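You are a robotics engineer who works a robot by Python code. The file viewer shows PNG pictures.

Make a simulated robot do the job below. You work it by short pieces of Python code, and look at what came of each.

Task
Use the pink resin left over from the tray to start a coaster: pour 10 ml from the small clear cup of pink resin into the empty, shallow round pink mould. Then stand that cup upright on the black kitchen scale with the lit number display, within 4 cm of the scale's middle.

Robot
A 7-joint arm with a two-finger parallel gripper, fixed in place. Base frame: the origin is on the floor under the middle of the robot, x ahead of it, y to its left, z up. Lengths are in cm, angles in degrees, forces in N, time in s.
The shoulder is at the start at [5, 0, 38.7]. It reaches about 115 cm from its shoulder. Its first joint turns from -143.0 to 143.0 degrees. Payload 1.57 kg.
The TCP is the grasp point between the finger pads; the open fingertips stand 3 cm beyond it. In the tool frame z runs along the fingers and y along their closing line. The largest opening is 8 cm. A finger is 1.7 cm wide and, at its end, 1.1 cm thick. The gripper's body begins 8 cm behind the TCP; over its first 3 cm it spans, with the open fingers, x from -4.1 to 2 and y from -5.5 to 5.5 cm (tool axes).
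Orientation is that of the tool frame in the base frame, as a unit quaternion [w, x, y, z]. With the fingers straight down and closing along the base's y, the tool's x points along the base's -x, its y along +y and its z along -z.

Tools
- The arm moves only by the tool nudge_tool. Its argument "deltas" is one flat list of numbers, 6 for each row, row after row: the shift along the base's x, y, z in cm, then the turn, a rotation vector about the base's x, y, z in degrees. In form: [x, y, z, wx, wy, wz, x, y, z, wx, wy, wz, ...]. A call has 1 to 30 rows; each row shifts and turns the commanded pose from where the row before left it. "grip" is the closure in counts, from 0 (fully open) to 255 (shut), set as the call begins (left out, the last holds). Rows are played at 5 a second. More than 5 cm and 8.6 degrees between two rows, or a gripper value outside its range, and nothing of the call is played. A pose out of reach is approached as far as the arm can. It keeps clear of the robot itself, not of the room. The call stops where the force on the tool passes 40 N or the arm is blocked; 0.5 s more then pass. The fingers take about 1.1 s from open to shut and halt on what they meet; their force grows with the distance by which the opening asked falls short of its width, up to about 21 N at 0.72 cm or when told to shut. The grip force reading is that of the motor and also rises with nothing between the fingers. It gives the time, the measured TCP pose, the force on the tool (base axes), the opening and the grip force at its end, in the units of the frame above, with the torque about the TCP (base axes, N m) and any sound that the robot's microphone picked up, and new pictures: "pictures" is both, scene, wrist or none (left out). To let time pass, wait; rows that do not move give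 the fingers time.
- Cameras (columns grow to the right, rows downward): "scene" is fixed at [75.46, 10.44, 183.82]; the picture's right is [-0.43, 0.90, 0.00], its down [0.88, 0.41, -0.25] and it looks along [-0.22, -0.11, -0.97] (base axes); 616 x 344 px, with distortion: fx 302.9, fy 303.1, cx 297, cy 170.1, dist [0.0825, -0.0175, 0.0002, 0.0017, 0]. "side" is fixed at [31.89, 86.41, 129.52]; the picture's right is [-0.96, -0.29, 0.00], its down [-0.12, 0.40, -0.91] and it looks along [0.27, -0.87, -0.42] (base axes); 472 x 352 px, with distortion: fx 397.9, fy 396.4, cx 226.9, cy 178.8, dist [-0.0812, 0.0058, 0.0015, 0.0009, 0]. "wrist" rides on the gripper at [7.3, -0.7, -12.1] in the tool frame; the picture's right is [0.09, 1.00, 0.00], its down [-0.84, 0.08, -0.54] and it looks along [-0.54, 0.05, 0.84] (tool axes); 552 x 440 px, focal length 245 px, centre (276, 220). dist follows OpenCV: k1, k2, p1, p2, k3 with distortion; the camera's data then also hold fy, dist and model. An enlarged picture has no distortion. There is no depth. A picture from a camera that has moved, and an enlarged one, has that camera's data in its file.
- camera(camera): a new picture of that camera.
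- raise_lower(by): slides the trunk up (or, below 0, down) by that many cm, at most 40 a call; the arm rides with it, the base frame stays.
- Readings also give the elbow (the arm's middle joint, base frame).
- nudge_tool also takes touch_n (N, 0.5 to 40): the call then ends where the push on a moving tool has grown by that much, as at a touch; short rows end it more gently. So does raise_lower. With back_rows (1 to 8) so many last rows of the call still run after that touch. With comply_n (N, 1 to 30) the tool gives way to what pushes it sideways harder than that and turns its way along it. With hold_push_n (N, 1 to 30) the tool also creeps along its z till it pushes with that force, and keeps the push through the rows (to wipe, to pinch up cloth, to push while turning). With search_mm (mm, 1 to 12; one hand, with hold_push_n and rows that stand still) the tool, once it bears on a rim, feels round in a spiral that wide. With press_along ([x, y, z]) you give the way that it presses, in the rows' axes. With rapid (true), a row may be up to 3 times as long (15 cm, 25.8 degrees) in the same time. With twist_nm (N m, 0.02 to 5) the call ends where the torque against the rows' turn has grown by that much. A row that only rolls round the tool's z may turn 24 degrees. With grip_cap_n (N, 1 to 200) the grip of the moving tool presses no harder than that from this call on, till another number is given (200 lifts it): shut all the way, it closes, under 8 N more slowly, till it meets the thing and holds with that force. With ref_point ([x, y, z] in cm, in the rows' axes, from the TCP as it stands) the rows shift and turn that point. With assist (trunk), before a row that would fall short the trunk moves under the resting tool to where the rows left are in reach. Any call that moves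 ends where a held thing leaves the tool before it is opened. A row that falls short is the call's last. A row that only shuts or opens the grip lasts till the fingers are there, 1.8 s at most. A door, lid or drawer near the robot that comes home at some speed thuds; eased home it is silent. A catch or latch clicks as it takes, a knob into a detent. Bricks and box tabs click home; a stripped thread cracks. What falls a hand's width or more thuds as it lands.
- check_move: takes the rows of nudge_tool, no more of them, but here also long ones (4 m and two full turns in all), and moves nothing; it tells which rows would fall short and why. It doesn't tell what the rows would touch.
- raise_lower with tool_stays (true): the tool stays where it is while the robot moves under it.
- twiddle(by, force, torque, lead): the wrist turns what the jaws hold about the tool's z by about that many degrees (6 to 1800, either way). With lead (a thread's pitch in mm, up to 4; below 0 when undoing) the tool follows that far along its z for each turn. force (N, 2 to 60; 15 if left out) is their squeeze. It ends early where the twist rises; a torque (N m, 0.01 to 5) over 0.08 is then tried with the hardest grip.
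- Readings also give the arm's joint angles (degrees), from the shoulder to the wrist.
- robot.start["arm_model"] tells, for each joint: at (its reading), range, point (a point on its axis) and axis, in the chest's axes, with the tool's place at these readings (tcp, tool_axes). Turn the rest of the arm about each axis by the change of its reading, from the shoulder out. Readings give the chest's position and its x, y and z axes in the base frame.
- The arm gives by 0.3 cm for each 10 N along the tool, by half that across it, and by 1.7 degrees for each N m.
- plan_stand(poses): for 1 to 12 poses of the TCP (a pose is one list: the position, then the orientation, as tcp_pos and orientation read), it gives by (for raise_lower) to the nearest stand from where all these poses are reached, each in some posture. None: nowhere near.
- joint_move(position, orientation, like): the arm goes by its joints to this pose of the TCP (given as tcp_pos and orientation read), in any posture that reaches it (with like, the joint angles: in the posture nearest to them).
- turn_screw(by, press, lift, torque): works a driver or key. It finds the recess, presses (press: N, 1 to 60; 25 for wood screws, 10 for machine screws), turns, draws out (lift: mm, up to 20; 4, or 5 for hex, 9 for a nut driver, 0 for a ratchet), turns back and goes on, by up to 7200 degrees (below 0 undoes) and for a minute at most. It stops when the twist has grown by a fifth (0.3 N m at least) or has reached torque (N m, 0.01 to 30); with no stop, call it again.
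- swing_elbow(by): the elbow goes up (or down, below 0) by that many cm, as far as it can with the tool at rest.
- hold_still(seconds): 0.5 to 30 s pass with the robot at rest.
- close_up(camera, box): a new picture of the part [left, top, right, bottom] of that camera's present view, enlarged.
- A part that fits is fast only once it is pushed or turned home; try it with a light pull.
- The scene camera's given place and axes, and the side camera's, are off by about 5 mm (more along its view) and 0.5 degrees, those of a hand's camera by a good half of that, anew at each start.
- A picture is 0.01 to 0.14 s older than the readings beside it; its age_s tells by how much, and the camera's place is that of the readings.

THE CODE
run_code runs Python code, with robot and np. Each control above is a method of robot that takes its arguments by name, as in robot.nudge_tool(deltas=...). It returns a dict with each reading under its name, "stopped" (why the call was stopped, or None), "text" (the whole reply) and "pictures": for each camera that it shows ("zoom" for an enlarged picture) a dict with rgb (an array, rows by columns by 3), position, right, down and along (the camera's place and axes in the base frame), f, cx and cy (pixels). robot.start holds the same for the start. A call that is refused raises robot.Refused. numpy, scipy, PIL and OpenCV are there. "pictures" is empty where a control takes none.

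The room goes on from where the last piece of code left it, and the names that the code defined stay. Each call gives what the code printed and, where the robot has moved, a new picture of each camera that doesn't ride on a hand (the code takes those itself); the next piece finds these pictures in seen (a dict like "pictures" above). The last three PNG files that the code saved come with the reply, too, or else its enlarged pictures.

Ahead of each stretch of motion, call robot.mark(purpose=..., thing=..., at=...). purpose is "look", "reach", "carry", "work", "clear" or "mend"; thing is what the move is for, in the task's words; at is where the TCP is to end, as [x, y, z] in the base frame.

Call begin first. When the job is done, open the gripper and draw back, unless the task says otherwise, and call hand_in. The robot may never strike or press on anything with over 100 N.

Request:
begin()

```text
The code runs in /workdir/runs/start0.
time: 0.0
tcp_pos: [37.18, -12.75, 73.77]
orientation: [0.0, 0.0, 1.0, 0.0]
wrist_force: [-0.2, 0.1, -0.2]
wrist_torque: [0.05, 0.0, 0.02]
width: 8.0
grasp_force: 0.0
joint angles: [21.2, -1.0, 0.2, 19.4, -0.4, 35.1, -21.3]
elbow: [15.24, -4.22, 99.93]
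trunk travel left (down, up): [-10.7, 10.3]
chest position: [0.09, 0.11, 47.15]
chest axes: [[1.0, 0.0, -0.0004], [0.0, 1.0, -0.0006], [0.0004, 0.0006, 1.0]]
at 0 s; pictures: scene, side
```

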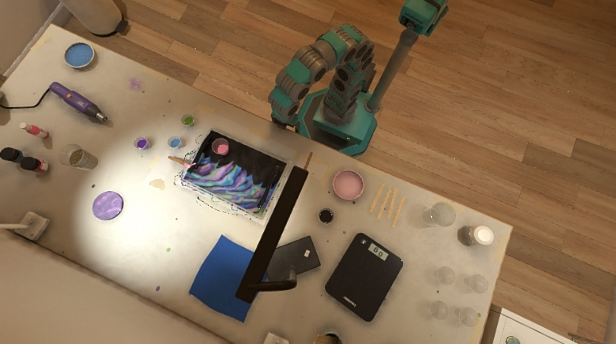

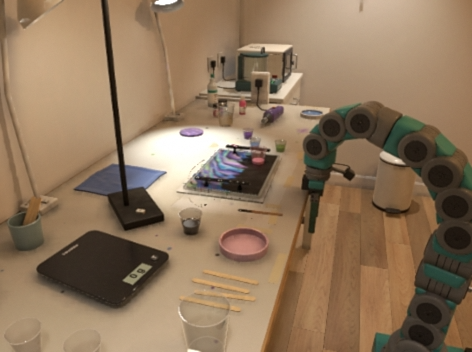

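```python
from PIL import Image
print(robot.start.keys())
print(robot.start['arm_model'])
print(robot.start['text'])
def save(p,name,s=1):
    im=Image.fromarray(np.asarray(p['rgb']).astype(np.uint8))
    if s!=1: im=im.resize((int(im.width*s),int(im.height*s)),Image.LANCZOS)
    im.save(name)
r=robot.camera(camera='scene'); sc=r['pictures']['scene']; save(sc,'scene.png',2.5)
r=robot.camera(camera='side'); sd=r['pictures']['side']; save(sd,'side.png',2.5)
r=robot.camera(camera='wrist'); wr=r['pictures']['wrist']; save(wr,'wrist.png',2)
for p in (sc,sd,wr): print({k:v for k,v in p.items() if k!='rgb'})
```

```text
dict_keys(['stopped', 'text', 'time', 'tcp_pos', 'orientation', 'wrist_force', 'wrist_torque', 'width', 'grasp_force', 'joint angles', 'elbow', 'trunk travel left (down, up)', 'chest position', 'chest axes', 'pictures', 'arm_model'])
{'at': [21.25, -0.98, 0.19, 19.39, -0.39, 35.13, -21.34], 'range': [[-141.0, 141.0], [-24.0, 37.0], [-36.0, 36.0], [-17.0, 37.0], [-164.0, 164.0], [-39.0, 39.0], [-172.0, 172.0]], 'point': [[4.99, -0.02, -8.47], [4.63, 0.1, 14.42], [3.93, 0.34, 28.79], [14.86, -4.09, 52.82], [21.32, -6.62, 54.73], [37.17, -12.8, 48.1], [37.17, -12.8, 42.1]], 'axis': [[0.0004, 0.0006, -1.0], [1.0872, 2.7961, 0.0019], [1.8616, -0.7239, 0.1028], [1.4483, 3.7285, 0.0285], [0.898, -0.3509, 0.2655], [1.0913, 2.7945, 0.0019], [0.0004, 0.0005, -1.0]], 'slides': [False, False, False, False, False, False, False], 'tcp': [37.18, -12.79, 26.6], 'tool_axes': [[-1.0, -0.0001, -0.0004], [-0.0001, 1.0, 0.0005], [0.0004, 0.0005, -1.0]]}
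time: 0.0
tcp_pos: [37.18, -12.75, 73.77]
orientation: [0.0, 0.0, 1.0, 0.0]
wrist_force: [-0.2, 0.1, -0.2]
wrist_torque: [0.05, 0.0, 0.02]
width: 8.0
grasp_force: 0.0
joint angles: [21.2, -1.0, 0.2, 19.4, -0.4, 35.1, -21.3]
elbow: [15.24, -4.22, 99.93]
trunk travel left (down, up): [-10.7, 10.3]
chest position: [0.09, 0.11, 47.15]
chest axes: [[1.0, 0.0, -0.0004], [0.0, 1.0, -0.0006], [0.0004, 0.0006, 1.0]]
{'position': array([ 75.46,  10.44, 183.82]), 'right': array([-0.4283,  0.9036,  0.    ]), 'down': array([ 0.8753,  0.4149, -0.2485]), 'along': array([-0.2245, -0.1064, -0.9686]), 'f': 302.9, 'cx': 297.0, 'cy': 170.1, 'fy': 303.1, 'dist': array([ 0.0825, -0.0175,  0.0002,  0.0017,  0.    ]), 'model': 'radial', 'age_s': 0.047}
{'position': array([ 31.89,  86.41, 129.52]), 'right': array([-0.9559, -0.2936,  0.    ]), 'down': array([-0.1241,  0.404 , -0.9063]), 'along': array([ 0.2661, -0.8663, -0.4227]), 'f': 397.9, 'cx': 226.9, 'cy': 178.8, 'fy': 396.4, 'dist': array([-0.0812,  0.0058,  0.0015,  0.0009,  0.    ]), 'model': 'radial', 'age_s': 0.048}
{'position': array([ 29.9 , -13.53,  85.93]), 'right': array([-0.092 ,  0.9957,  0.0015]), 'down': array([0.8374, 0.0765, 0.5413]), 'along': array([ 0.5388,  0.0512, -0.8409]), 'f': 244.9, 'cx': 276.0, 'cy': 220.0, 'age_s': 0.044}
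at 0 s; pictures: scene.png, side.png, wrist.png
```

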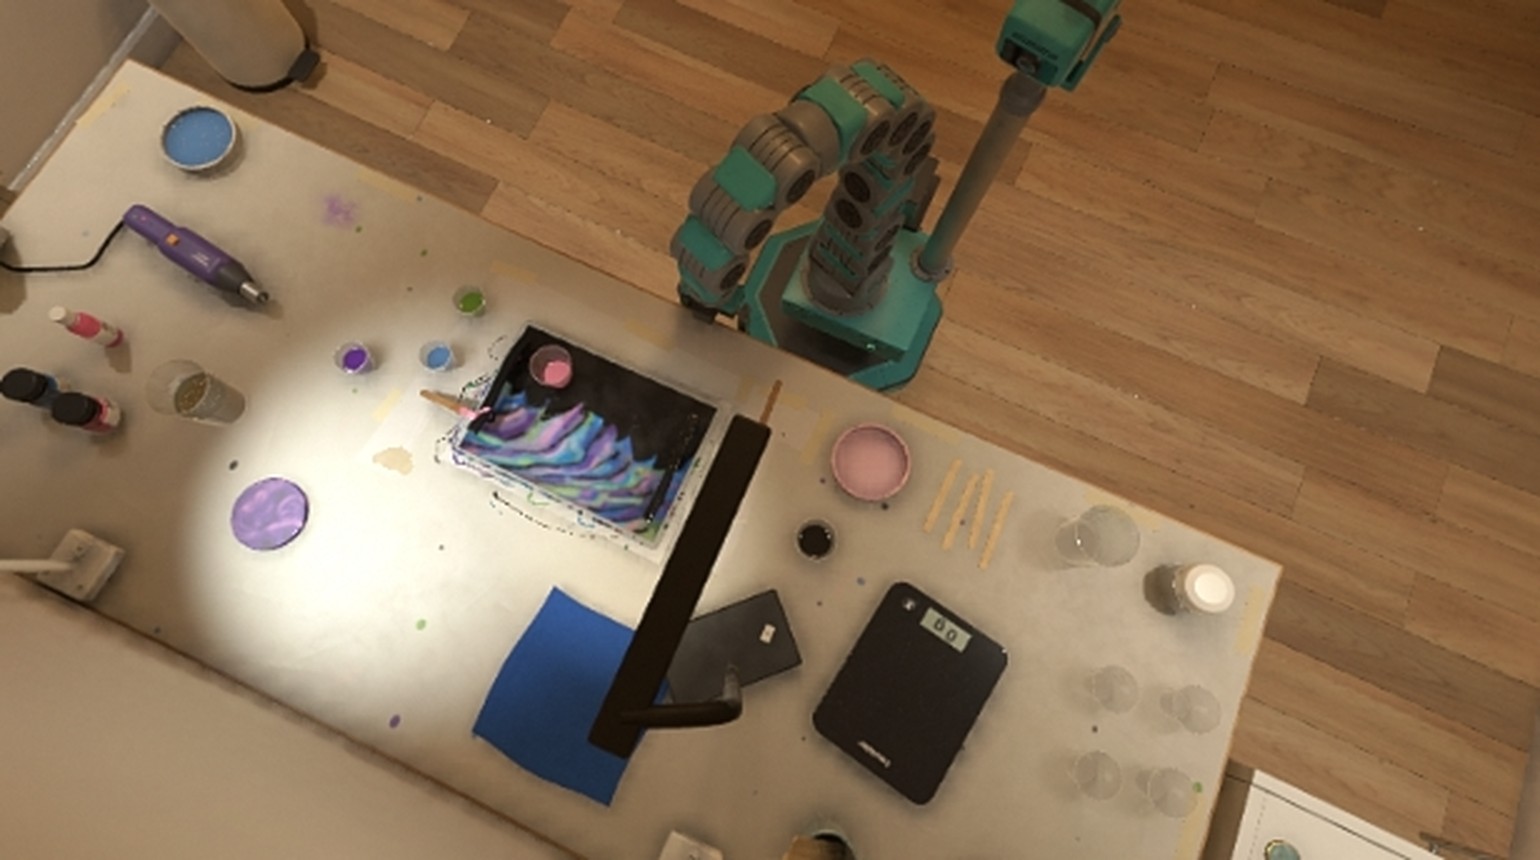

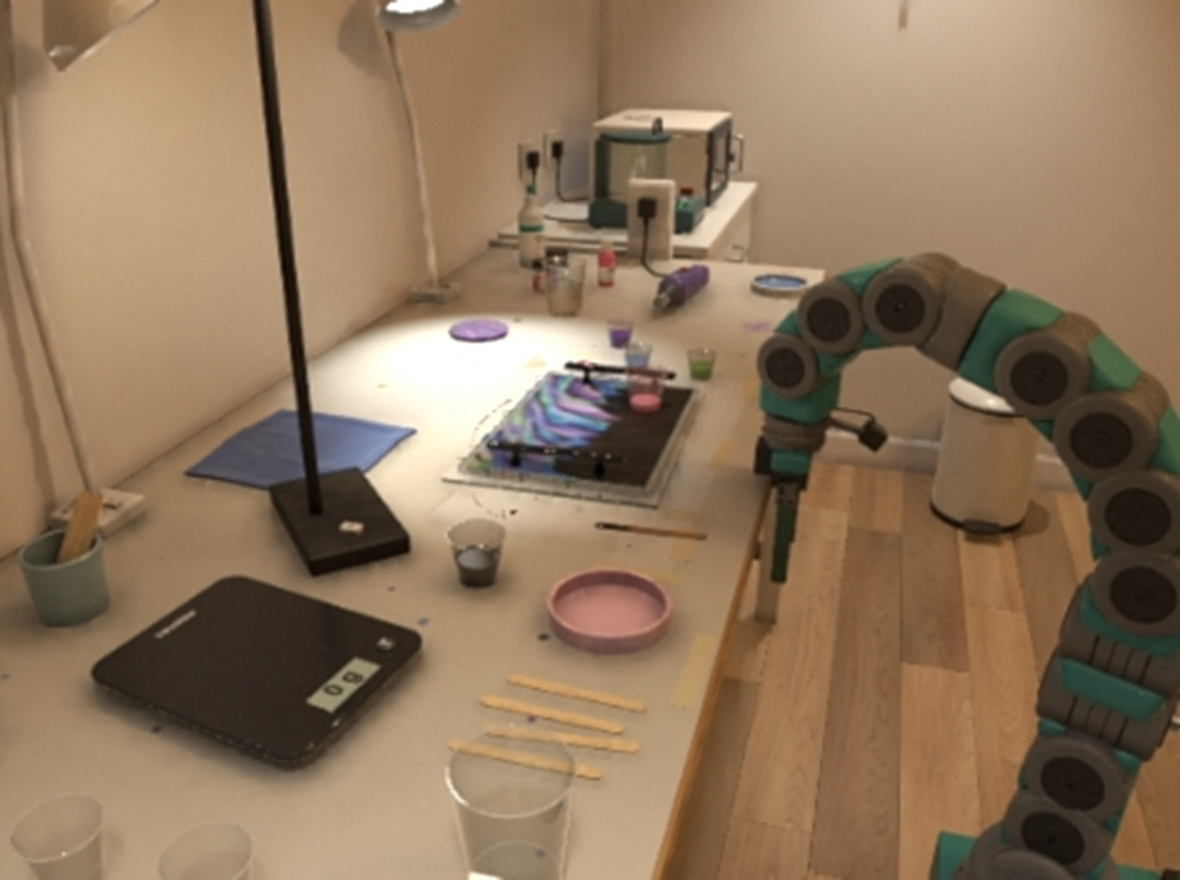

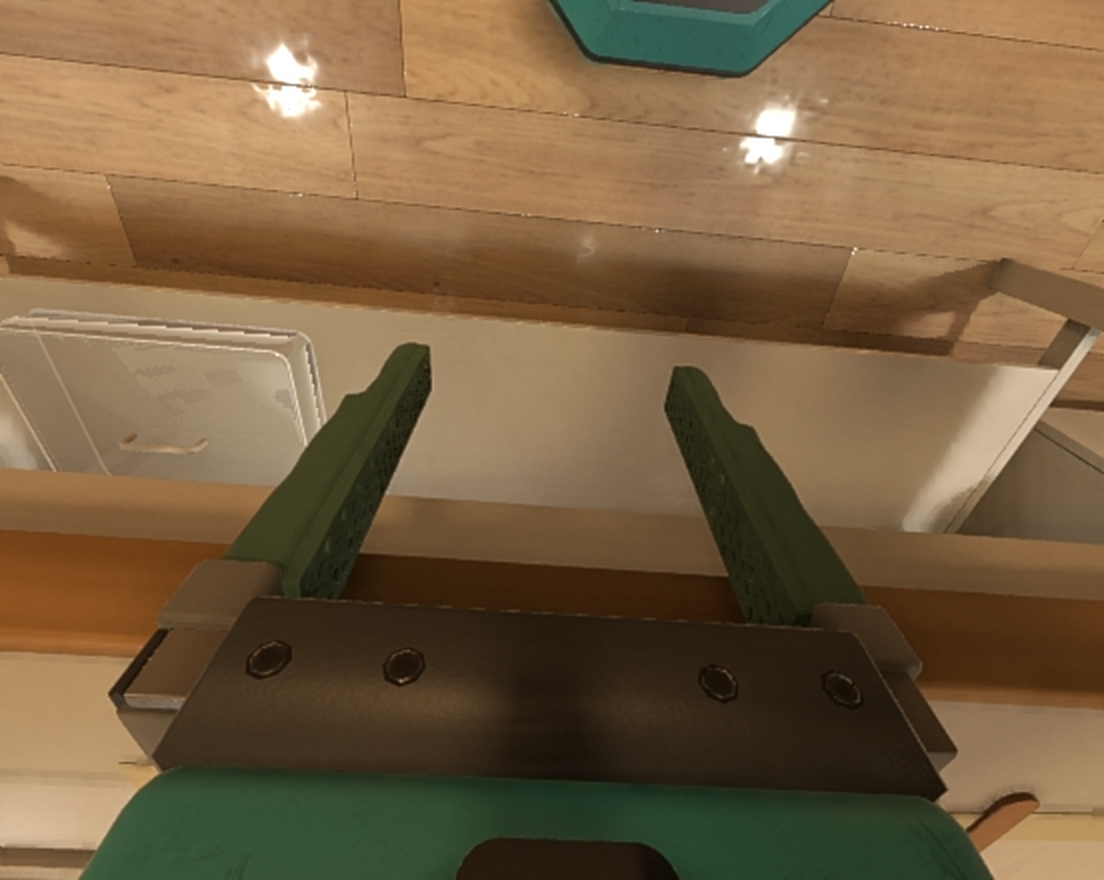

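```python
Z={}
def zoom(cam,box,name):
    r=robot.close_up(camera=cam,box=box); p=r['pictures']['zoom']; Z[name]=p; save(p,name+'.png', 1.5); print(name,p['rgb'].shape,{k:v for k,v in p.items() if k!='rgb'}); return p
zoom('scene',[170,118,272,175],'c_sc')
zoom('side',[220,125,298,183],'c_sd')
zoom('side',[170,190,290,280],'m_sd')
```

```text
c_sc (346, 616, 3) {'position': array([ 75.46,  10.44, 183.82]), 'right': array([-0.4283,  0.9036,  0.    ]), 'down': array([ 0.8753,  0.4149, -0.2485]), 'along': array([-0.2245, -0.1064, -0.9686]), 'f': 1846.1, 'cx': 766.7, 'cy': 316.6, 'age_s': 0.047}
c_sd (351, 472, 3) {'position': array([ 31.89,  86.41, 129.52]), 'right': array([-0.9559, -0.2936,  0.    ]), 'down': array([-0.1241,  0.404 , -0.9063]), 'along': array([ 0.2661, -0.8663, -0.4227]), 'f': 2389.2, 'cx': 42.4, 'cy': 325.5, 'age_s': 0.048}
m_sd (351, 472, 3) {'position': array([ 31.89,  86.41, 129.52]), 'right': array([-0.9559, -0.2936,  0.    ]), 'down': array([-0.1241,  0.404 , -0.9063]), 'along': array([ 0.2661, -0.8663, -0.4227]), 'f': 1535.4, 'cx': 223.9, 'cy': -43.6, 'age_s': 0.048}
at 0 s; pictures: c_sc.png, c_sd.png, m_sd.png
```

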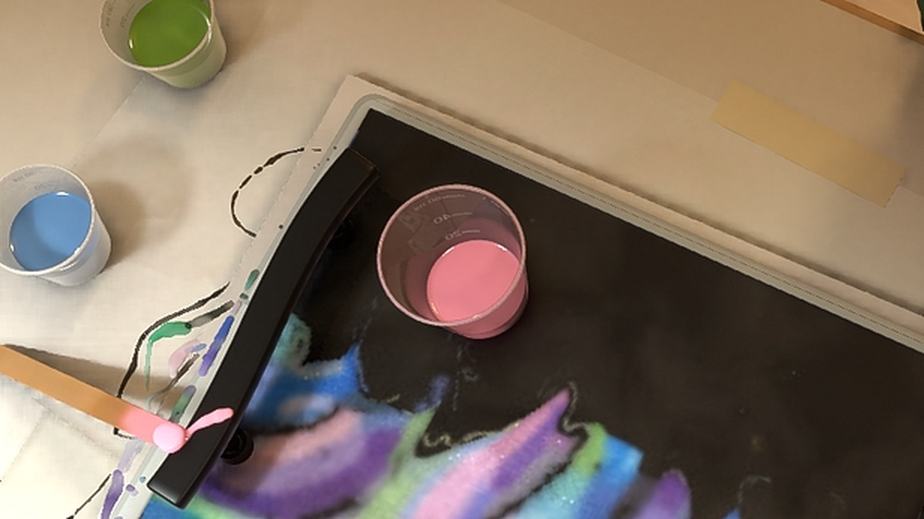

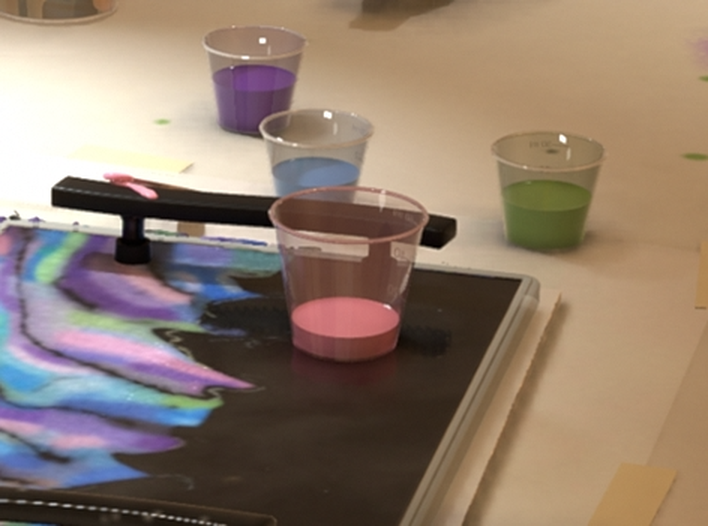

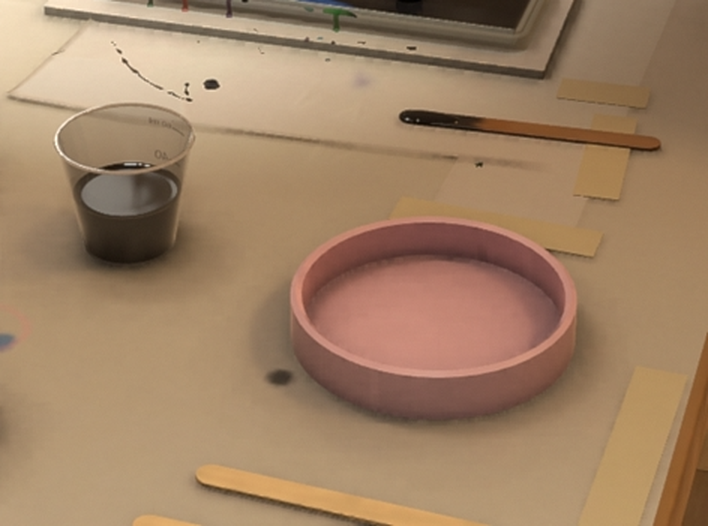

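```python
zoom('scene',[198,134,244,160],'c_sc2')
zoom('side',[242,142,276,168],'c_sd2')
zoom('scene',[300,155,402,232],'m_sc')
```

```text
c_sc2 (346, 616, 3) {'position': array([ 75.46,  10.44, 183.82]), 'right': array([-0.4283,  0.9036,  0.    ]), 'down': array([ 0.8753,  0.4149, -0.2485]), 'along': array([-0.2245, -0.1064, -0.9686]), 'f': 4039.0, 'cx': 1315.9, 'cy': 479.8, 'age_s': 0.047}
c_sd2 (351, 472, 3) {'position': array([ 31.89,  86.41, 129.52]), 'right': array([-0.9559, -0.2936,  0.    ]), 'down': array([-0.1241,  0.404 , -0.9063]), 'along': array([ 0.2661, -0.8663, -0.4227]), 'f': 5327.9, 'cx': -194.4, 'cy': 495.7, 'age_s': 0.048}
m_sc (346, 616, 3) {'position': array([ 75.46,  10.44, 183.82]), 'right': array([-0.4283,  0.9036,  0.    ]), 'down': array([ 0.8753,  0.4149, -0.2485]), 'along': array([-0.2245, -0.1064, -0.9686]), 'f': 1367.1, 'cx': 66.8, 'cy': 68.2, 'age_s': 0.047}
at 0 s; pictures: c_sc2.png, c_sd2.png, m_sc.png
```

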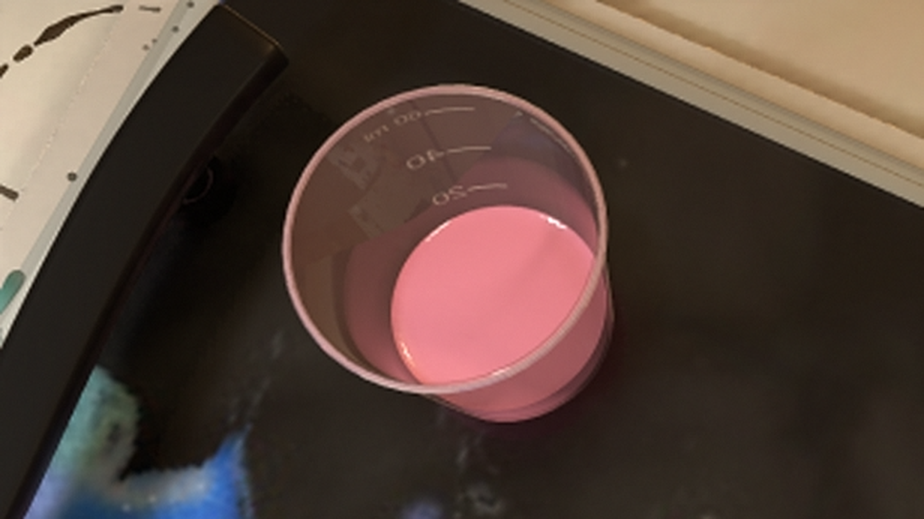

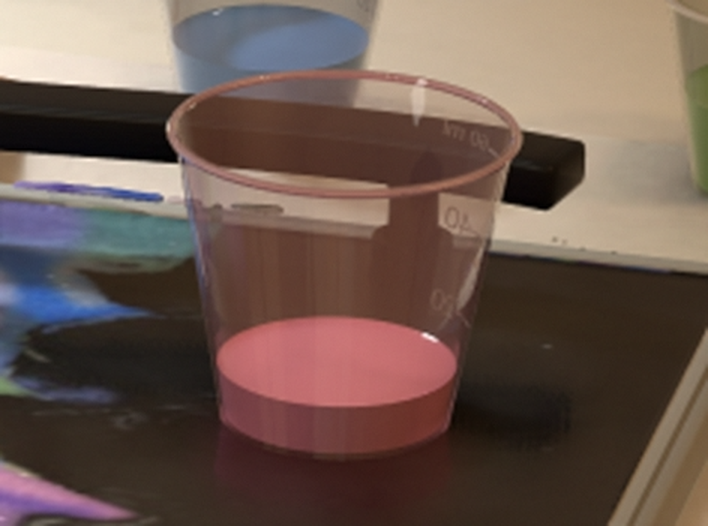

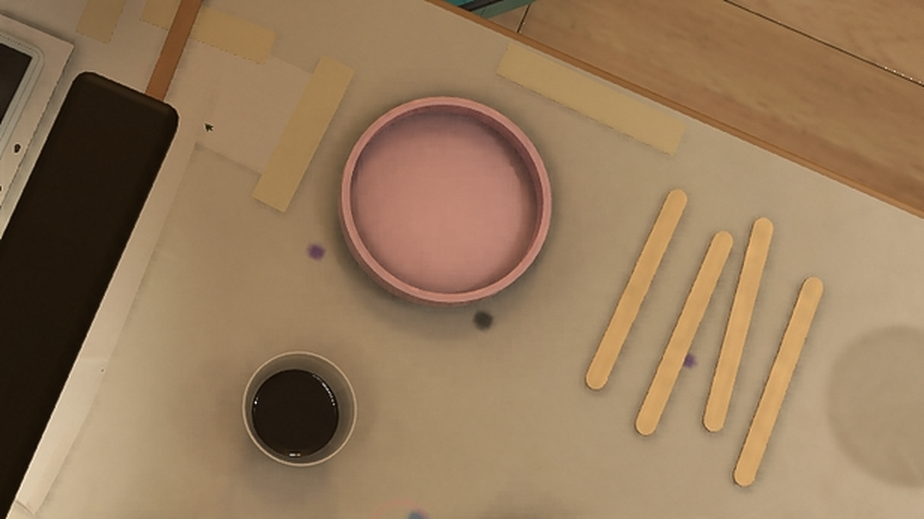

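```python
import cv2
from scipy.spatial.transform import Rotation as Rot
from scipy.optimize import least_squares
def ray(p,u,v,s=1):
    # u,v in saved image (scaled s)
    u=(u+0.5)/s-0.5; v=(v+0.5)/s-0.5
    if 'dist' in p:
        K=np.array([[p['f'],0,p['cx']],[0,p.get('fy',p['f']),p['cy']],[0,0,1.]])
        x,y=cv2.undistortPoints(np.array([[[u,v]]],float),K,np.array(p['dist'],float))[0,0]
    else:
        x=(u-p['cx'])/p['f']; y=(v-p['cy'])/p['f']
    d=np.array(p['right'])*x+np.array(p['down'])*y+np.array(p['along'])
    return np.array(p['position'],float), d/np.linalg.norm(d)
def proj(p,P,s=1):
    P=np.atleast_2d(P)-np.array(p['position'])
    x=P@np.array(p['right']); y=P@np.array(p['down']); z=P@np.array(p['along'])
    x=x/z;y=y/z
    if 'dist' in p:
        k1,k2,p1,p2,k3=p['dist']; r2=x*x+y*y; k=1+k1*r2+k2*r2**2+k3*r2**3
        x,y=x*k+2*p1*x*y+p2*(r2+2*x*x), y*k+p1*(r2+2*y*y)+2*p2*x*y
    uv=np.stack([x*p['f']+p['cx'],y*p.get('fy',p['f'])+p['cy']],-1)
    return (uv+0.5)*s-0.5
def tri(*rays):
    A=np.zeros((3,3));b=np.zeros(3)
    for o,d in rays:
        M=np.eye(3)-np.outer(d,d);A+=M;b+=M@o
    P=np.linalg.solve(A,b)
    return P.round(2),[round(float(np.linalg.norm(np.cross(P-o,d))),2) for o,d in rays]
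def onz(r,z):
    o,d=r; return (o+d*(z-o[2])/d[2]).round(2)
print('cup rim',tri(ray(Z['c_sc2'],446,238,1.5),ray(Z['c_sd2'],345,133,1.5)))
print('cup liq',tri(ray(Z['c_sc2'],497,307,1.5),ray(Z['c_sd2'],338,362,1.5)))
print('mould rim',tri(ray(Z['m_sc'],446,199,1.5),ray(Z['m_sd'],434,294,1.5)))
print('black cup rim',tri(ray(Z['m_sc'],300,408,1.5),ray(Z['m_sd'],125,137,1.5)))
print('spot',tri(ray(Z['m_sc'],483,320,1.5),ray(Z['m_sd'],279,377,1.5)))
print('spot2',tri(ray(Z['m_sc'],208,127,1.5),ray(Z['m_sd'],479,164,1.5)))
print('stick end',tri(ray(Z['m_sc'],596,381,1.5),ray(Z['m_sd'],207,475,1.5)))
print('tray corner',tri(ray(Z['c_sc'],371,108,1.5),ray(Z['c_sd'],523,279,1.5)))
print('paper corner',tri(ray(Z['c_sc'],347,75,1.5),ray(Z['c_sd'],559,292,1.5)))
print('green rim',tri(ray(Z['c_sc'],156,17,1.5),ray(Z['c_sd'],548,150,1.5)))
print('blue rim',tri(ray(Z['c_sc'],38,221,1.5),ray(Z['c_sd'],317,128,1.5)))
print('handle end1',tri(ray(Z['c_sc'],377,169,1.5),ray(Z['c_sd'],443,231,1.5)))
print('handle end2',tri(ray(Z['c_sc'],179,506,1.5),ray(Z['c_sd'],53,190,1.5)))
zoom('scene',[305,222,480,330],'s_sc')
zoom('side',[25,205,185,325],'s_sd')
zoom('side',[0,0,236,176],'l_sd')
```

```text
cup rim (array([ 56.4 , -27.41,  85.89]), [0.16, 0.16])
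cup liq (array([ 56.39, -27.46,  82.05]), [0.16, 0.16])
mould rim (array([49.11, 17.32, 81.86]), [0.23, 0.23])
black cup rim (array([62.25, 14.78, 84.84]), [0.17, 0.17])
spot (array([53.67, 21.61, 80.16]), [0.27, 0.27])
spot2 (array([50.44,  4.76, 80.04]), [0.26, 0.26])
stick end (array([54.13, 27.91, 80.43]), [0.26, 0.26])
tray corner (array([ 51.49, -35.09,  81.17]), [0.17, 0.17])
paper corner (array([ 50.43, -37.16,  80.  ]), [0.21, 0.21])
green rim (array([ 52.23, -43.71,  83.14]), [0.17, 0.17])
blue rim (array([ 61.39, -43.56,  83.1 ]), [0.07, 0.07])
handle end1 (array([ 54.11, -32.58,  83.64]), [0.12, 0.12])
handle end2 (array([ 68.85, -32.77,  83.52]), [0.06, 0.06])
s_sc (346, 616, 3) {'position': array([ 75.46,  10.44, 183.82]), 'right': array([-0.4283,  0.9036,  0.    ]), 'down': array([ 0.8753,  0.4149, -0.2485]), 'along': array([-0.2245, -0.1064, -0.9686]), 'f': 988.8, 'cx': 5.6, 'cy': -164.4, 'age_s': 0.047}
s_sd (351, 472, 3) {'position': array([ 31.89,  86.41, 129.52]), 'right': array([-0.9559, -0.2936,  0.    ]), 'down': array([-0.1241,  0.404 , -0.9063]), 'along': array([ 0.2661, -0.8663, -0.4227]), 'f': 1114.6, 'cx': 587.2, 'cy': -73.8, 'age_s': 0.048}
l_sd (351, 472, 3) {'position': array([ 31.89,  86.41, 129.52]), 'right': array([-0.9559, -0.2936,  0.    ]), 'down': array([-0.1241,  0.404 , -0.9063]), 'along': array([ 0.2661, -0.8663, -0.4227]), 'f': 750.1, 'cx': 452.1, 'cy': 356.0, 'age_s': 0.048}
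at 0 s; pictures: s_sc.png, s_sd.png, l_sd.png
```

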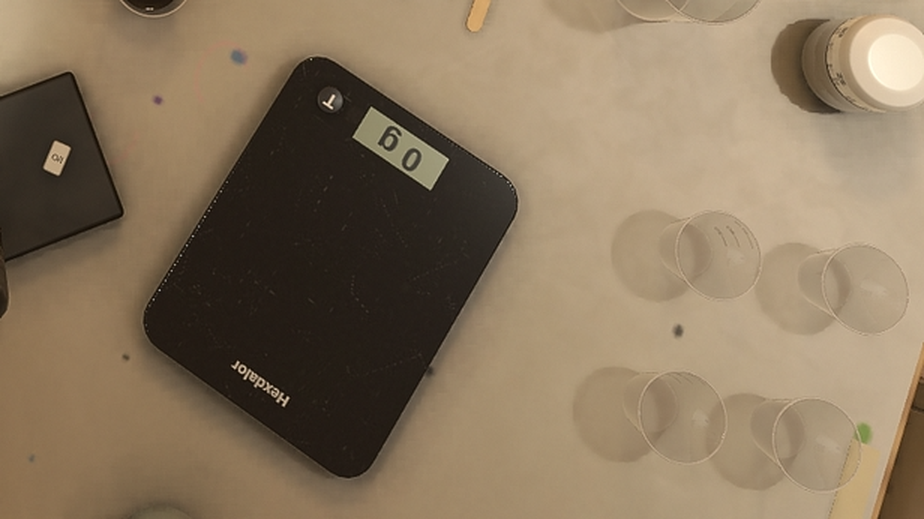

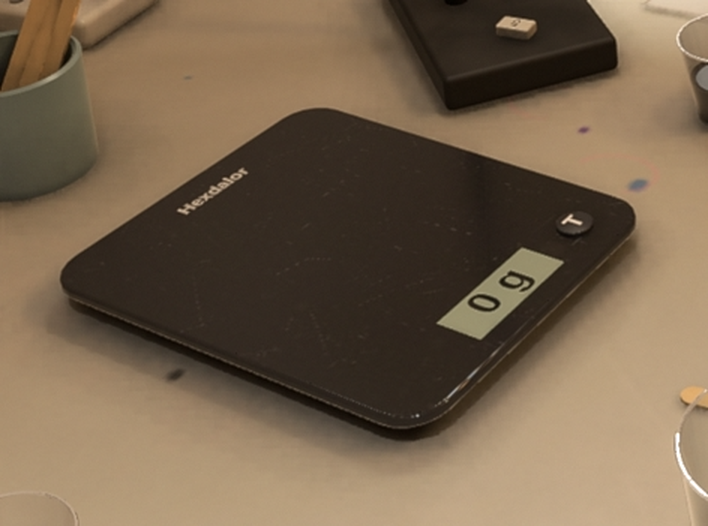

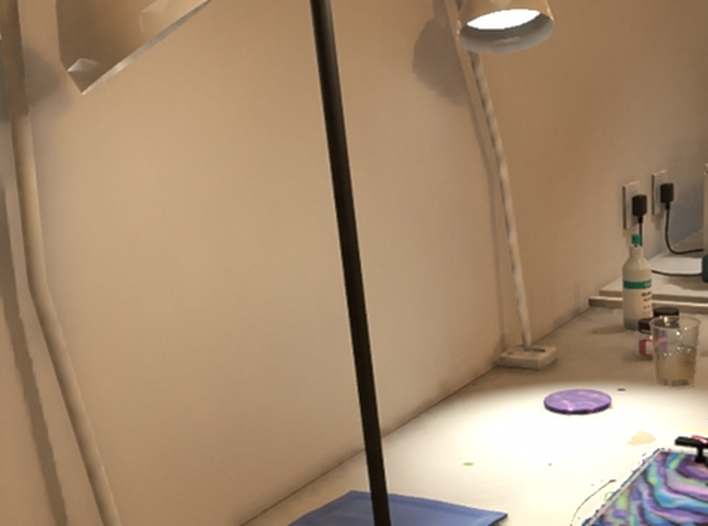

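```python
print('T',tri(ray(Z['s_sc'],330,100,1.5),ray(Z['s_sd'],573,220,1.5)))
for a,b in [((370,107),(563,261)),((352,138),(522,248)),((431,190),(437,324)),((449,158),(480,339))]:
    print('disp',tri(ray(Z['s_sc'],*a,1.5),ray(Z['s_sd'],*b,1.5)))
print('logo',tri(ray(Z['s_sc'],261,384,1.5),ray(Z['s_sd'],213,191,1.5)))
print('spot',tri(ray(Z['s_sc'],239,57,1.5),ray(Z['s_sd'],638,185,1.5)))
print('spot',tri(ray(Z['s_sc'],158,100,1.5),ray(Z['s_sd'],583,130,1.5)))
print('spot',tri(ray(Z['s_sc'],430,370,1.5),ray(Z['s_sd'],175,375,1.5)))
cs=[onz(ray(Z['s_sc'],*a,1.5),82) for a in [(303,45),(528,188),(355,488),(133,335)]]
print(cs,np.mean(cs,0))
print('post base',tri(ray(sc,731,672,2.5),ray(sd,316,512,2.5)))
for z in (120,130,135,140,145,150):
    print(z,'postTop',onz(ray(sc,733,712,2.5),z),'bar',onz(ray(sc,752,422,2.5),z),onz(ray(sc,610,748,2.5),z))
o,d=ray(sd,260,0,2.5); 
for y in (10,7,5,0): print(o+d*(y-o[1])/d[1])
print('edge',[onz(ray(sc,*a,2.5),80) for a in [(130,60),(680,305),(900,402),(1282,567)]])
# fit circles
def fitc(obs,x0):
    def res(x):
        out=[]
        th=np.linspace(0,2*np.pi,1441)
        C=np.stack([x[0]+x[3]*np.cos(th),x[1]+x[3]*np.sin(th),x[2]+0*th],-1)
        for i,(p,pts,s) in enumerate(obs):
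            Cc=C+ (np.array([x[4],0,0]) if i==1 else 0)
            uv=proj(p,Cc,s); c=uv.mean(0)
            for q in pts:
                q=np.array(q,float)
                dd=np.linalg.norm(uv-q,axis=1);j=dd.argmin()
                t=uv[(j+1)%1440]-uv[(j-1)%1440]; t/=np.linalg.norm(t)
                out.append(t[0]*(q-uv[j])[1]-t[1]*(q-uv[j])[0])
        return out
    r=least_squares(res,list(x0)+[0.01],diff_step=1e-5)
    return r.x.round(3),np.round(r.fun,1)
print('rim outer',fitc([(Z['c_sc2'],[(283,250),(460,84),(608,225),(420,393),(330,135),(560,130),(560,335),(320,345)],1.5),(Z['c_sd2'],[(167,128),(340,69),(523,141),(350,198)],1.5)],[56.4,-27.4,85.9,2.7]))
print('liq',fitc([(Z['c_sc2'],[(391,315),(500,206),(430,234),(560,220),(405,365),(590,252)],1.5),(Z['c_sd2'],[(217,359),(335,316),(457,367),(338,407)],1.5)],[56.4,-27.4,82,1.9]))
print('mould',fitc([(Z['m_sc'],[(341,200),(446,96),(551,200),(446,303)],1.5),(Z['m_sd'],[(290,295),(434,216),(577,298),(434,378)],1.5)],[49.1,17.3,81.9,5.3]))
```

```text
T (array([64.46, 28.94, 82.37]), [0.18, 0.18])
disp (array([63.69, 31.56, 82.1 ]), [0.16, 0.16])
disp (array([66.02, 31.22, 82.05]), [0.11, 0.11])
disp (array([66.89, 37.16, 82.14]), [0.13, 0.13])
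disp (array([64.54, 37.51, 82.2 ]), [0.19, 0.19])
logo (array([82.55, 31.64, 82.05]), [0.02, 0.02])
spot (array([64.21, 22.6 , 80.14]), [0.16, 0.16])
spot (array([69.2 , 18.75, 80.07]), [0.15, 0.15])
spot (array([77.21, 41.62, 80.4 ]), [0.07, 0.07])
[array([61.69, 25.89, 82.  ]), array([63.91, 42.85, 82.  ]), array([85.61, 39.36, 82.  ]), array([83.36, 23.05, 82.  ])] [73.6425 32.7875 82.    ]
post base (array([81.4 , 11.48, 82.26]), [0.32, 0.32])
120 postTop [ 81.95  12.61 120.  ] bar [ 60.02   3.96 120.  ] [ 88.31   5.1  120.  ]
130 postTop [ 80.94  12.27 130.  ] bar [ 62.44   4.98 130.  ] [ 86.3    5.94 130.  ]
135 postTop [ 80.43  12.1  135.  ] bar [ 63.65   5.49 135.  ] [ 85.29   6.36 135.  ]
140 postTop [ 79.92  11.93 140.  ] bar [ 64.86   5.99 140.  ] [ 84.28   6.78 140.  ]
145 postTop [ 79.41  11.76 145.  ] bar [ 66.07   6.5  145.  ] [ 83.28   7.19 145.  ]
150 postTop [ 78.9   11.59 150.  ] bar [ 67.28   7.01 150.  ] [ 82.27   7.61 150.  ]
[ 81.86895237  10.         129.41371402]
[ 83.83121984   7.         129.40954103]
[ 85.13939815   5.         129.40675904]
[ 88.40984393   0.         129.39980406]
edge [array([  39.47, -110.27,   80.  ]), array([ 38.78, -17.26,  80.  ]), array([38.68, 17.65, 80.  ]), array([38.49, 70.46, 80.  ])]
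rim outer (array([ 56.243, -27.554,  85.788,   2.756,   0.342]), array([-1.5,  1.5,  2.7,  1.4,  0.8, -3.2, -2.1, -0.1, -0.3,  1.7, -0.3,
        1.7]))
liq (array([ 56.219, -27.536,  81.975,   1.886,   0.357]), array([-0.1,  0.1, -0.7,  1.3,  0.9, -0.6, -0.4, -0.1, -0.4,  0. ]))
mould (array([48.819, 17.221, 81.759,  5.306,  0.583]), array([ 0.4,  1.1,  0.5,  1.1, -0.9, -0.4, -0.9, -0.3]))
at 0 s; pictures: none, as the robot has not moved
```

```python
acc=[]
for i in range(6):
    p=robot.close_up(camera='side',box=[246,153,271,168])['pictures']['zoom']; acc.append(p['rgb'].astype(float))
p=dict(p); p['rgb']=np.clip((np.mean(acc,0)/255)**0.7*255,0,255); Z['c_sd3']=p; save(p,'c_sd3.png',2.5)
print({k:v for k,v in p.items() if k!='rgb'},p['rgb'].shape)
u,v=proj(p,[56.56,-27.54,81.98])[0]; print(u,v)
col=np.mean(acc,0)[:,int(u)-5:int(u)+6].mean(1)
for j in range(100,300,3): print(j,col[j].round())
```

```text
{'position': array([ 31.89,  86.41, 129.52]), 'right': array([-0.9559, -0.2936,  0.    ]), 'down': array([-0.1241,  0.404 , -0.9063]), 'along': array([ 0.2661, -0.8663, -0.4227]), 'f': 5812.3, 'cx': -226.5, 'cy': 443.8, 'age_s': 0.048} (351, 472, 3)
231.23749386419416 165.09434142350722
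100 [123.  84.  66.]
103 [123.  83.  66.]
106 [122.  83.  66.]
109 [122.  83.  66.]
112 [123.  84.  67.]
115 [123.  84.  67.]
118 [123.  84.  67.]
121 [122.  84.  67.]
124 [122.  84.  67.]
127 [122.  84.  67.]
130 [122.  84.  68.]
133 [156.  95.  85.]
136 [220. 125. 125.]
139 [224. 129. 131.]
142 [227. 133. 135.]
145 [229. 135. 137.]
148 [228. 135. 136.]
151 [228. 135. 136.]
154 [228. 134. 136.]
157 [227. 134. 135.]
160 [226. 133. 135.]
163 [225. 132. 133.]
166 [224. 131. 132.]
169 [223. 131. 132.]
172 [223. 131. 131.]
175 [223. 131. 131.]
178 [224. 131. 131.]
181 [224. 131. 131.]
184 [224. 131. 131.]
187 [224. 131. 131.]
190 [223. 131. 130.]
193 [223. 130. 130.]
196 [222. 131. 130.]
199 [169.  98.  95.]
202 [122.  69.  63.]
205 [125.  71.  66.]
208 [125.  71.  66.]
211 [125.  71.  66.]
214 [125.  71.  66.]
217 [125.  71.  65.]
220 [125.  71.  66.]
223 [125.  71.  66.]
226 [125.  72.  65.]
229 [125.  72.  65.]
232 [113.  66.  59.]
235 [84. 51. 41.]
238 [70. 37. 31.]
241 [64. 30. 27.]
244 [65. 32. 28.]
247 [67. 34. 30.]
250 [68. 35. 31.]
253 [69. 36. 32.]
256 [69. 36. 33.]
259 [68. 37. 33.]
262 [68. 36. 33.]
265 [68. 36. 33.]
268 [68. 39. 35.]
271 [67. 38. 34.]
274 [64. 39. 34.]
277 [64. 41. 34.]
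280 [63. 42. 34.]
283 [63. 44. 35.]
286 [63. 45. 35.]
289 [63. 45. 36.]
292 [62. 46. 36.]
295 [61. 45. 35.]
298 [59. 44. 33.]
at 0 s; pictures: c_sd3.png
```

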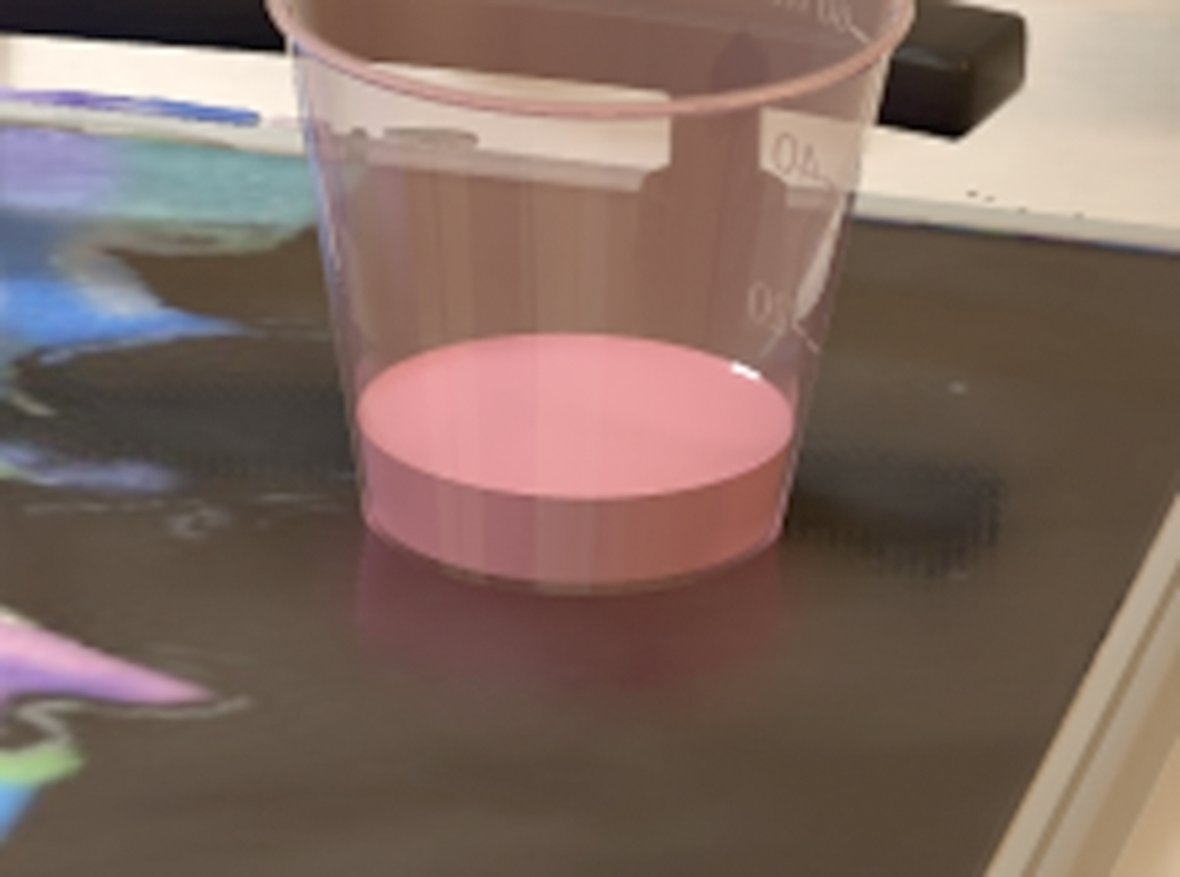

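```python
from scipy.interpolate import CubicSpline, PchipInterpolator
R0=Rot.from_quat([0,1,0,0])
def Rt(az,lean): return Rot.from_euler('z',az,degrees=True)*Rot.from_euler('y',-lean,degrees=True)*R0
def q(R):
    x,y,z,w=R.as_quat(); return [float(w),float(x),float(y),float(z)]
def Rq(o): return Rot.from_quat([o[1],o[2],o[3],o[0]])
def rows(poses,P0,Rr):
    out=[]
    for P,R in poses:
        out+=list(np.array(P)-P0)+list((R*Rr.inv()).as_rotvec(degrees=True)); P0=np.array(P);Rr=R
    return [float(v) for v in out]
for a in [(377,172),(330,235),(295,300),(250,390),(350,148)]: print('handle',onz(ray(Z['c_sc'],*a,1.5),83.6))
print('tall cup',tri(ray(sc,1107,536,2.5),ray(sd,511,773,2.5)))
print('handle2',tri(ray(sc,697,415,2.5),ray(sd,622,456,2.5)))
for a in [(718,254),(682,417)]: print('cups',onz(ray(Z['s_sc'],*a,1.5),86))
poses=[([36.8,-12.75,86],Rt(0,0)),([55.3,-21.9,90.7],Rt(-80,45)),([56.3,-27.5,85.1],Rt(-80,45)),([55,-25,92],Rt(-80,45)),([48.5,19,90],Rt(-70,45)),([48.5,19,87],Rt(-70,0)),([49,17,86.5],Rt(-70,-35)),([49,17,86.5],Rt(-70,-60)),([73.6,32.8,86],Rt(-30,45)),([69,36,93],Rt(-30,45))]
print(robot.plan_stand(poses=[list(P)+q(R) for P,R in poses])['text'])
P0=np.array(robot.start['tcp_pos'])
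r=robot.check_move(deltas=rows(poses,P0,R0)); print(r)
```

```text
handle [ 54.09 -32.59  83.6 ]
handle [ 57.1  -32.95  83.6 ]
handle [ 59.94 -32.86  83.6 ]
handle [ 63.76 -32.63  83.6 ]
handle [ 53.68 -34.01  83.6 ]
tall cup (array([47.31, 46.19, 89.1 ]), [0.32, 0.32])
handle2 (array([54.06, -6.71, 84.11]), [0.42, 0.42])
cups [63.   53.73 86.  ]
cups [72.97 54.78 86.  ]
by: None
{'stopped': None, 'text': 'would fall short: row 1, 2, 5, 6, 7, 8, 9, 10 (row 1: joint 6 at its end (1 is at the shoulder); short by 6.9 cm and 0.0 degrees; no clear posture reaches the last pose from here; it does with the tool turned by [2.0, -26.0, 15.0] degrees about the base axes; with assist the robot looks for a place from which the rows are in reach)', 'would fall short': 'row 1, 2, 5, 6, 7, 8, 9, 10 (row 1: joint 6 at its end (1 is at the shoulder); short by 6.9 cm and 0.0 degrees; no clear posture reaches the last pose from here; it does with the tool turned by [2.0, -26.0, 15.0] degrees about the base axes; with assist the robot looks for a place from which the rows are in reach)', 'pictures': {}}
at 0 s; pictures: scene, side
```

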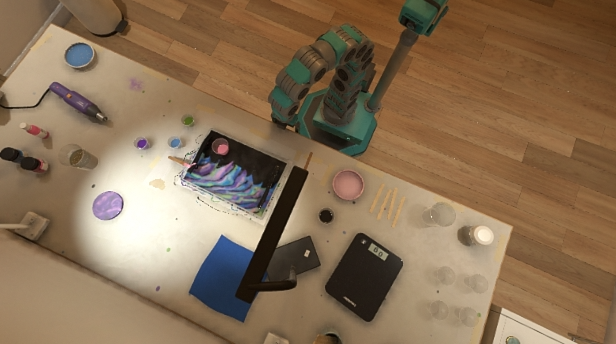

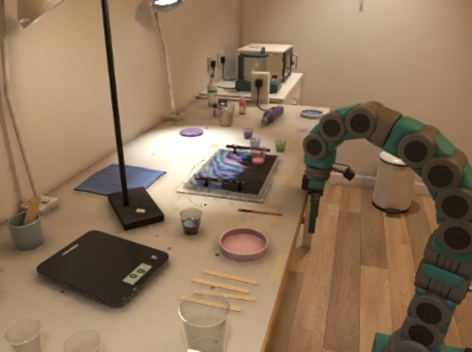

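```python
az=np.radians(-21.25); er=np.array([np.cos(az),np.sin(az),0]); n=np.array([-np.sin(az),np.cos(az),0]); S=np.array([5.08,0.09,0])
for w,pts in [(3.5,[(788,367),(828,319),(897,303)]),(4.5,[(1035,376),(1098,440),(1140,515),(1141,592)]),(5,[(1075,778),(1063,840)])]:
    prev=None
    for a in pts:
        o,d=ray(sd,*a,2.5); t=(w-(o-S)@n)/(d@n); P=o+t*d; rz=np.array([(P-S)@er,P[2]-47.15]); print(rz.round(2), None if prev is None else (np.linalg.norm(rz-prev).round(2), np.degrees(np.arctan2(*(prev-rz))).round(1))); prev=rz
for P,R in poses:
    print(P,robot.plan_stand(poses=[list(P)+q(R)])['text'])
```

```text
[34.2  47.89] None
[30.53 53.65] (np.float64(6.83), np.float64(147.5))
[24.04 56.5 ] (np.float64(7.08), np.float64(113.7))
[10.85 52.85] None
[ 4.84 48.56] (np.float64(7.38), np.float64(54.5))
[ 0.25 42.92] (np.float64(7.27), np.float64(39.1))
[-1.45 35.91] (np.float64(7.22), np.float64(13.6))
[-0.7  14.69] None
[-1.33  6.87] (np.float64(7.84), np.float64(4.6))
[36.8, -12.75, 86] by: 10.0
[55.3, -21.9, 90.7] by: 10.0
[56.3, -27.5, 85.1] by: 10.0
[55, -25, 92] by: 10.0
[48.5, 19, 90] by: None
[48.5, 19, 87] by: None
[49, 17, 86.5] by: 10.0
[49, 17, 86.5] by: 10.0
[73.6, 32.8, 86] by: None
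[69, 36, 93] by: None
at 0 s; pictures: scene, side
```

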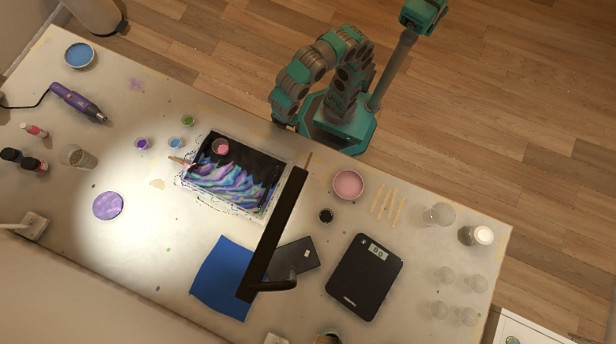

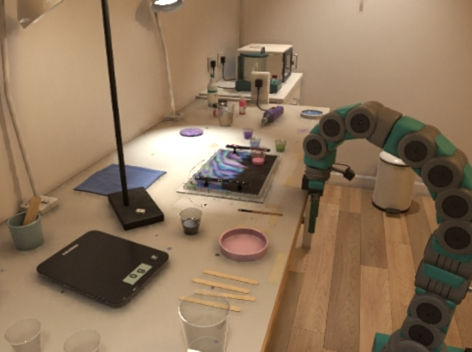

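```python
def rx(a): c,s=np.cos(a),np.sin(a); return np.array([[1,0,0],[0,c,-s],[0,s,c]])
def ry(a): c,s=np.cos(a),np.sin(a); return np.array([[c,0,s],[0,1,0],[-s,0,c]])
def rz(a): c,s=np.cos(a),np.sin(a); return np.array([[c,-s,0],[s,c,0],[0,0,1]])
RG=np.array(robot.start['arm_model']['range'])
def fk(j,tr=10.0,pts=False):
    a=np.radians(j); P=np.array([5.08,0.09,47.15+tr]); R=rz(-a[0]); L=[P]
    for M,l in [(ry(a[1]),7.2)]*3+[(rx(a[2]),7.2)]*2+[(ry(a[3]),7.2)]*4+[(rz(a[4]),6.3)]+[(ry(a[5]),7.2)]*2+[(ry(a[5]),6.0),(rz(a[6]),15.5)]:
        R=R@M; P=P+R[:,2]*l; L.append(P)
    return (P,R,np.array(L)) if pts else (P,R)
print(fk(robot.start['arm_model']['at'],0))
from scipy.optimize import minimize
mult=np.array([1,3,2,4,1,3,1.])
def ik(P,R,j0,tr=10.0):
    Rm=R.as_matrix(); mid=RG.mean(1); half=(RG[:,1]-RG[:,0])/2
    def res(j):
        p,r=fk(j,tr); return np.r_[p-P, 30*Rot.from_matrix(r@Rm.T).as_rotvec(), 0.1*((j-mid)/half)**5, 0.0005*j[2]]
    r=least_squares(res,np.clip(j0,RG[:,0]+.01,RG[:,1]-.01),bounds=(RG[:,0],RG[:,1]),max_nfev=200)
    return r.x, np.linalg.norm(r.fun[:6])
def show(P,az,lean,j0=None):
    if j0 is None: j0=np.array([-np.degrees(np.arctan2(P[1],P[0]-5)),5,0,15,0,28,0.])
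    j,e=ik(np.array(P,float),Rt(az,lean),j0); print(P,az,lean,j.round(0),round(e,2)); return j
for az in (-90,-75,-60,-45): show([56.3,-27.5,85.1],az,45); show([55,-22,91],az,45)
print()
for az in (-90,-70,-50,-30,0,20):
    for P,l in [([48.5,18,90],45),([48.5,18,87],0),([49,17,86.5],-20),([49,17,86.5],-35),([49,17,86.5],-55)]: show(P,az,l)
    print()
for az in (-60,-45,-30,0,20):
    for l in (45,55,60): show([73.6,32.8,86],az,l); show([72,32,90],az,l)
```

```text
(array([ 37.27190767, -12.65680997,  73.72190835]), array([[-9.99999984e-01, -1.05680385e-04, -1.45134849e-04],
       [-1.05698038e-04,  9.99999987e-01,  1.21631835e-04],
       [ 1.45121993e-04,  1.21647174e-04, -9.99999982e-01]]))
[56.3, -27.5, 85.1] -90 45 [ 22.   8. -10.  14. -26.  30.  75.] 0.0
[55, -22, 91] -90 45 [ 15.   7.  -9.  11. -30.  34.  73.] 0.0
[56.3, -27.5, 85.1] -75 45 [ 20.   5.  -7.  18. -26.  24.  65.] 0.0
[55, -22, 91] -75 45 [ 22.   4. -11.  15. -17.  28.  61.] 0.0
[56.3, -27.5, 85.1] -60 45 [ 16.   3.  -2.  20. -31.  20.  54.] 0.0
[55, -22, 91] -60 45 [ 17.   2.  -7.  18. -20.  24.  50.] 0.0
[56.3, -27.5, 85.1] -45 45 [ 20.   1.  -0.  22. -23.  16.  35.] 0.0
[55, -22, 91] -45 45 [ 15.   0.  -2.  20. -20.  20.  35.] 0.0

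[48.5, 18, 90] -90 45 [-24.   6. -13.  13. -21.  39. 108.] 7.82
[48.5, 18, 87] -90 0 [-22.   6.  -0.  11.   0.  39. 112.] 0.97
[49, 17, 86.5] -90 -20 [-19.   5.   6.  13.   9.  36. 108.] 0.0
[49, 17, 86.5] -90 -35 [-19.   3.  12.  16.  11.  33. 106.] 0.0
[49, 17, 86.5] -90 -55 [-14.   2.  18.  19.  19.  29.  97.] 0.0

[48.5, 18, 90] -70 45 [-28.   7. -12.  12. -25.  39.  93.] 2.14
[48.5, 18, 87] -70 0 [-22.   6.   0.  11.  -0.  39.  92.] 0.97
[49, 17, 86.5] -70 -20 [-17.   6.   5.  11.  12.  39.  89.] 0.35
[49, 17, 86.5] -70 -35 [-14.   7.   9.  12.  20.  39.  88.] 0.0
[49, 17, 86.5] -70 -55 [-16.   7.  16.  14.  26.  38.  85.] 0.0

[48.5, 18, 90] -50 45 [-22.   3. -16.  14. -14.  34.  76.] 0.0
[48.5, 18, 87] -50 0 [-22.   6.   0.  11.  -0.  39.  72.] 0.97
[49, 17, 86.5] -50 -20 [-18.   6.   5.  12.  11.  39.  70.] 3.03
[49, 17, 86.5] -50 -35 [-17.   7.   9.  13.  18.  39.  71.] 4.43
[49, 17, 86.5] -50 -55 [-18.   8.  15.  14.  25.  39.  72.] 5.7

[48.5, 18, 90] -30 45 [-26.  -0. -14.  19. -11.  27.  61.] 0.0
[48.5, 18, 87] -30 0 [-22.   6.  -0.  11.   0.  39.  52.] 0.97
[49, 17, 86.5] -30 -20 [-19.   6.   4.  12.   9.  39.  51.] 5.46
[49, 17, 86.5] -30 -35 [-19.   7.   8.  14.  14.  39.  53.] 8.66
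[49, 17, 86.5] -30 -55 [-21.   7.  15.  15.  20.  39.  59.] 12.06

[48.5, 18, 90] 0 45 [-34.  -3.  -3.  24. -22.  20.  40.] 0.0
[48.5, 18, 87] 0 0 [-22.   6.  -0.  11.   0.  39.  22.] 0.97
[49, 17, 86.5] 0 -20 [-20.   6.   2.  13.   4.  39.  21.] 7.97
[49, 17, 86.5] 0 -35 [-21.   7.   4.  14.   6.  39.  23.] 13.25
[49, 17, 86.5] 0 -55 [-23.   7.   9.  16.  10.  39.  30.] 19.78

[48.5, 18, 90] 20 45 [-24.  -5.  -0.  25.  -3.  17.   5.] 0.0
[48.5, 18, 87] 20 0 [-22.   6.   0.  11.  -0.  39.   2.] 0.97
[49, 17, 86.5] 20 -20 [-21.   6.   0.  13.   0.  39.   1.] 8.54
[49, 17, 86.5] 20 -35 [-21.   7.   0.  14.   0.  39.   1.] 14.34
[49, 17, 86.5] 20 -55 [-21.   7.   1.  17.   1.  39.   2.] 21.9

[73.6, 32.8, 86] -60 45 [-40.  22.  -3.  -4. -54.  39.  71.] 8.6
[72, 32, 90] -60 45 [-42.  21.  -2.  -3. -55.  39.  69.] 9.12
[73.6, 32.8, 86] -60 55 [-42.  23.  -3.  -3. -64.  38.  70.] 7.65
[72, 32, 90] -60 55 [-43.  22.  -3.  -3. -65.  38.  67.] 8.02
[73.6, 32.8, 86] -60 60 [-43.  23.  -3.  -3. -69.  38.  70.] 7.15
[72, 32, 90] -60 60 [-44.  22.  -3.  -3. -70.  38.  67.] 7.44
[73.6, 32.8, 86] -45 45 [-40.  22.  -3.  -4. -50.  37.  60.] 5.17
[72, 32, 90] -45 45 [-40.  20.  -3.  -4. -51.  38.  58.] 5.74
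[73.6, 32.8, 86] -45 55 [-42.  22.  -3.  -3. -59.  36.  61.] 3.68
[72, 32, 90] -45 55 [-42.  21.  -3.  -3. -60.  37.  59.] 4.12
[73.6, 32.8, 86] -45 60 [-43.  23.  -3.  -3. -64.  35.  62.] 2.94
[72, 32, 90] -45 60 [-43.  22.  -3.  -3. -65.  36.  59.] 3.32
[73.6, 32.8, 86] -30 45 [-38.  21.  -3.  -4. -43.  36.  49.] 2.01
[72, 32, 90] -30 45 [-38.  20.  -3.  -4. -44.  36.  48.] 2.66
[73.6, 32.8, 86] -30 55 [-43.  21.  -2.  -3. -52.  34.  52.] 0.0
[72, 32, 90] -30 55 [-41.  21.  -3.  -3. -53.  35.  49.] 0.52
[73.6, 32.8, 86] -30 60 [-55.  19.   5.   2. -62.  30.  61.] 0.0
[72, 32, 90] -30 60 [-52.  19.   3.   1. -61.  31.  55.] 0.0
[73.6, 32.8, 86] 0 45 [-36.  14.   0.   7. -26.  24.  34.] 0.0
[72, 32, 90] 0 45 [-37.  13.   1.   5. -26.  27.  31.] 0.0
[73.6, 32.8, 86] 0 55 [-31.  11.  -3.  12. -30.  18.  45.] 0.0
[72, 32, 90] 0 55 [-35.  10.  -1.  11. -32.  20.  42.] 0.0
[73.6, 32.8, 86] 0 60 [-33.  10.  -3.  15. -40.  15.  54.] 0.0
[72, 32, 90] 0 60 [-31.   9.  -4.  14. -33.  17.  49.] 0.0
[73.6, 32.8, 86] 20 45 [-28.  12.  -0.  10.  -6.  21.   8.] 0.0
[72, 32, 90] 20 45 [-28.  11.  -0.   8.  -6.  23.   8.] 0.0
[73.6, 32.8, 86] 20 55 [-28.   9.  -0.  15. -11.  13.  13.] 0.0
[72, 32, 90] 20 55 [-28.   8.  -0.  14.  -9.  15.  11.] 0.0
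[73.6, 32.8, 86] 20 60 [-28.   8.  -0.  17. -15.   9.  18.] 0.0
[72, 32, 90] 20 60 [-28.   8.  -0.  16. -13.  11.  15.] 0.0
at 0 s; pictures: none, as the robot has not moved
```

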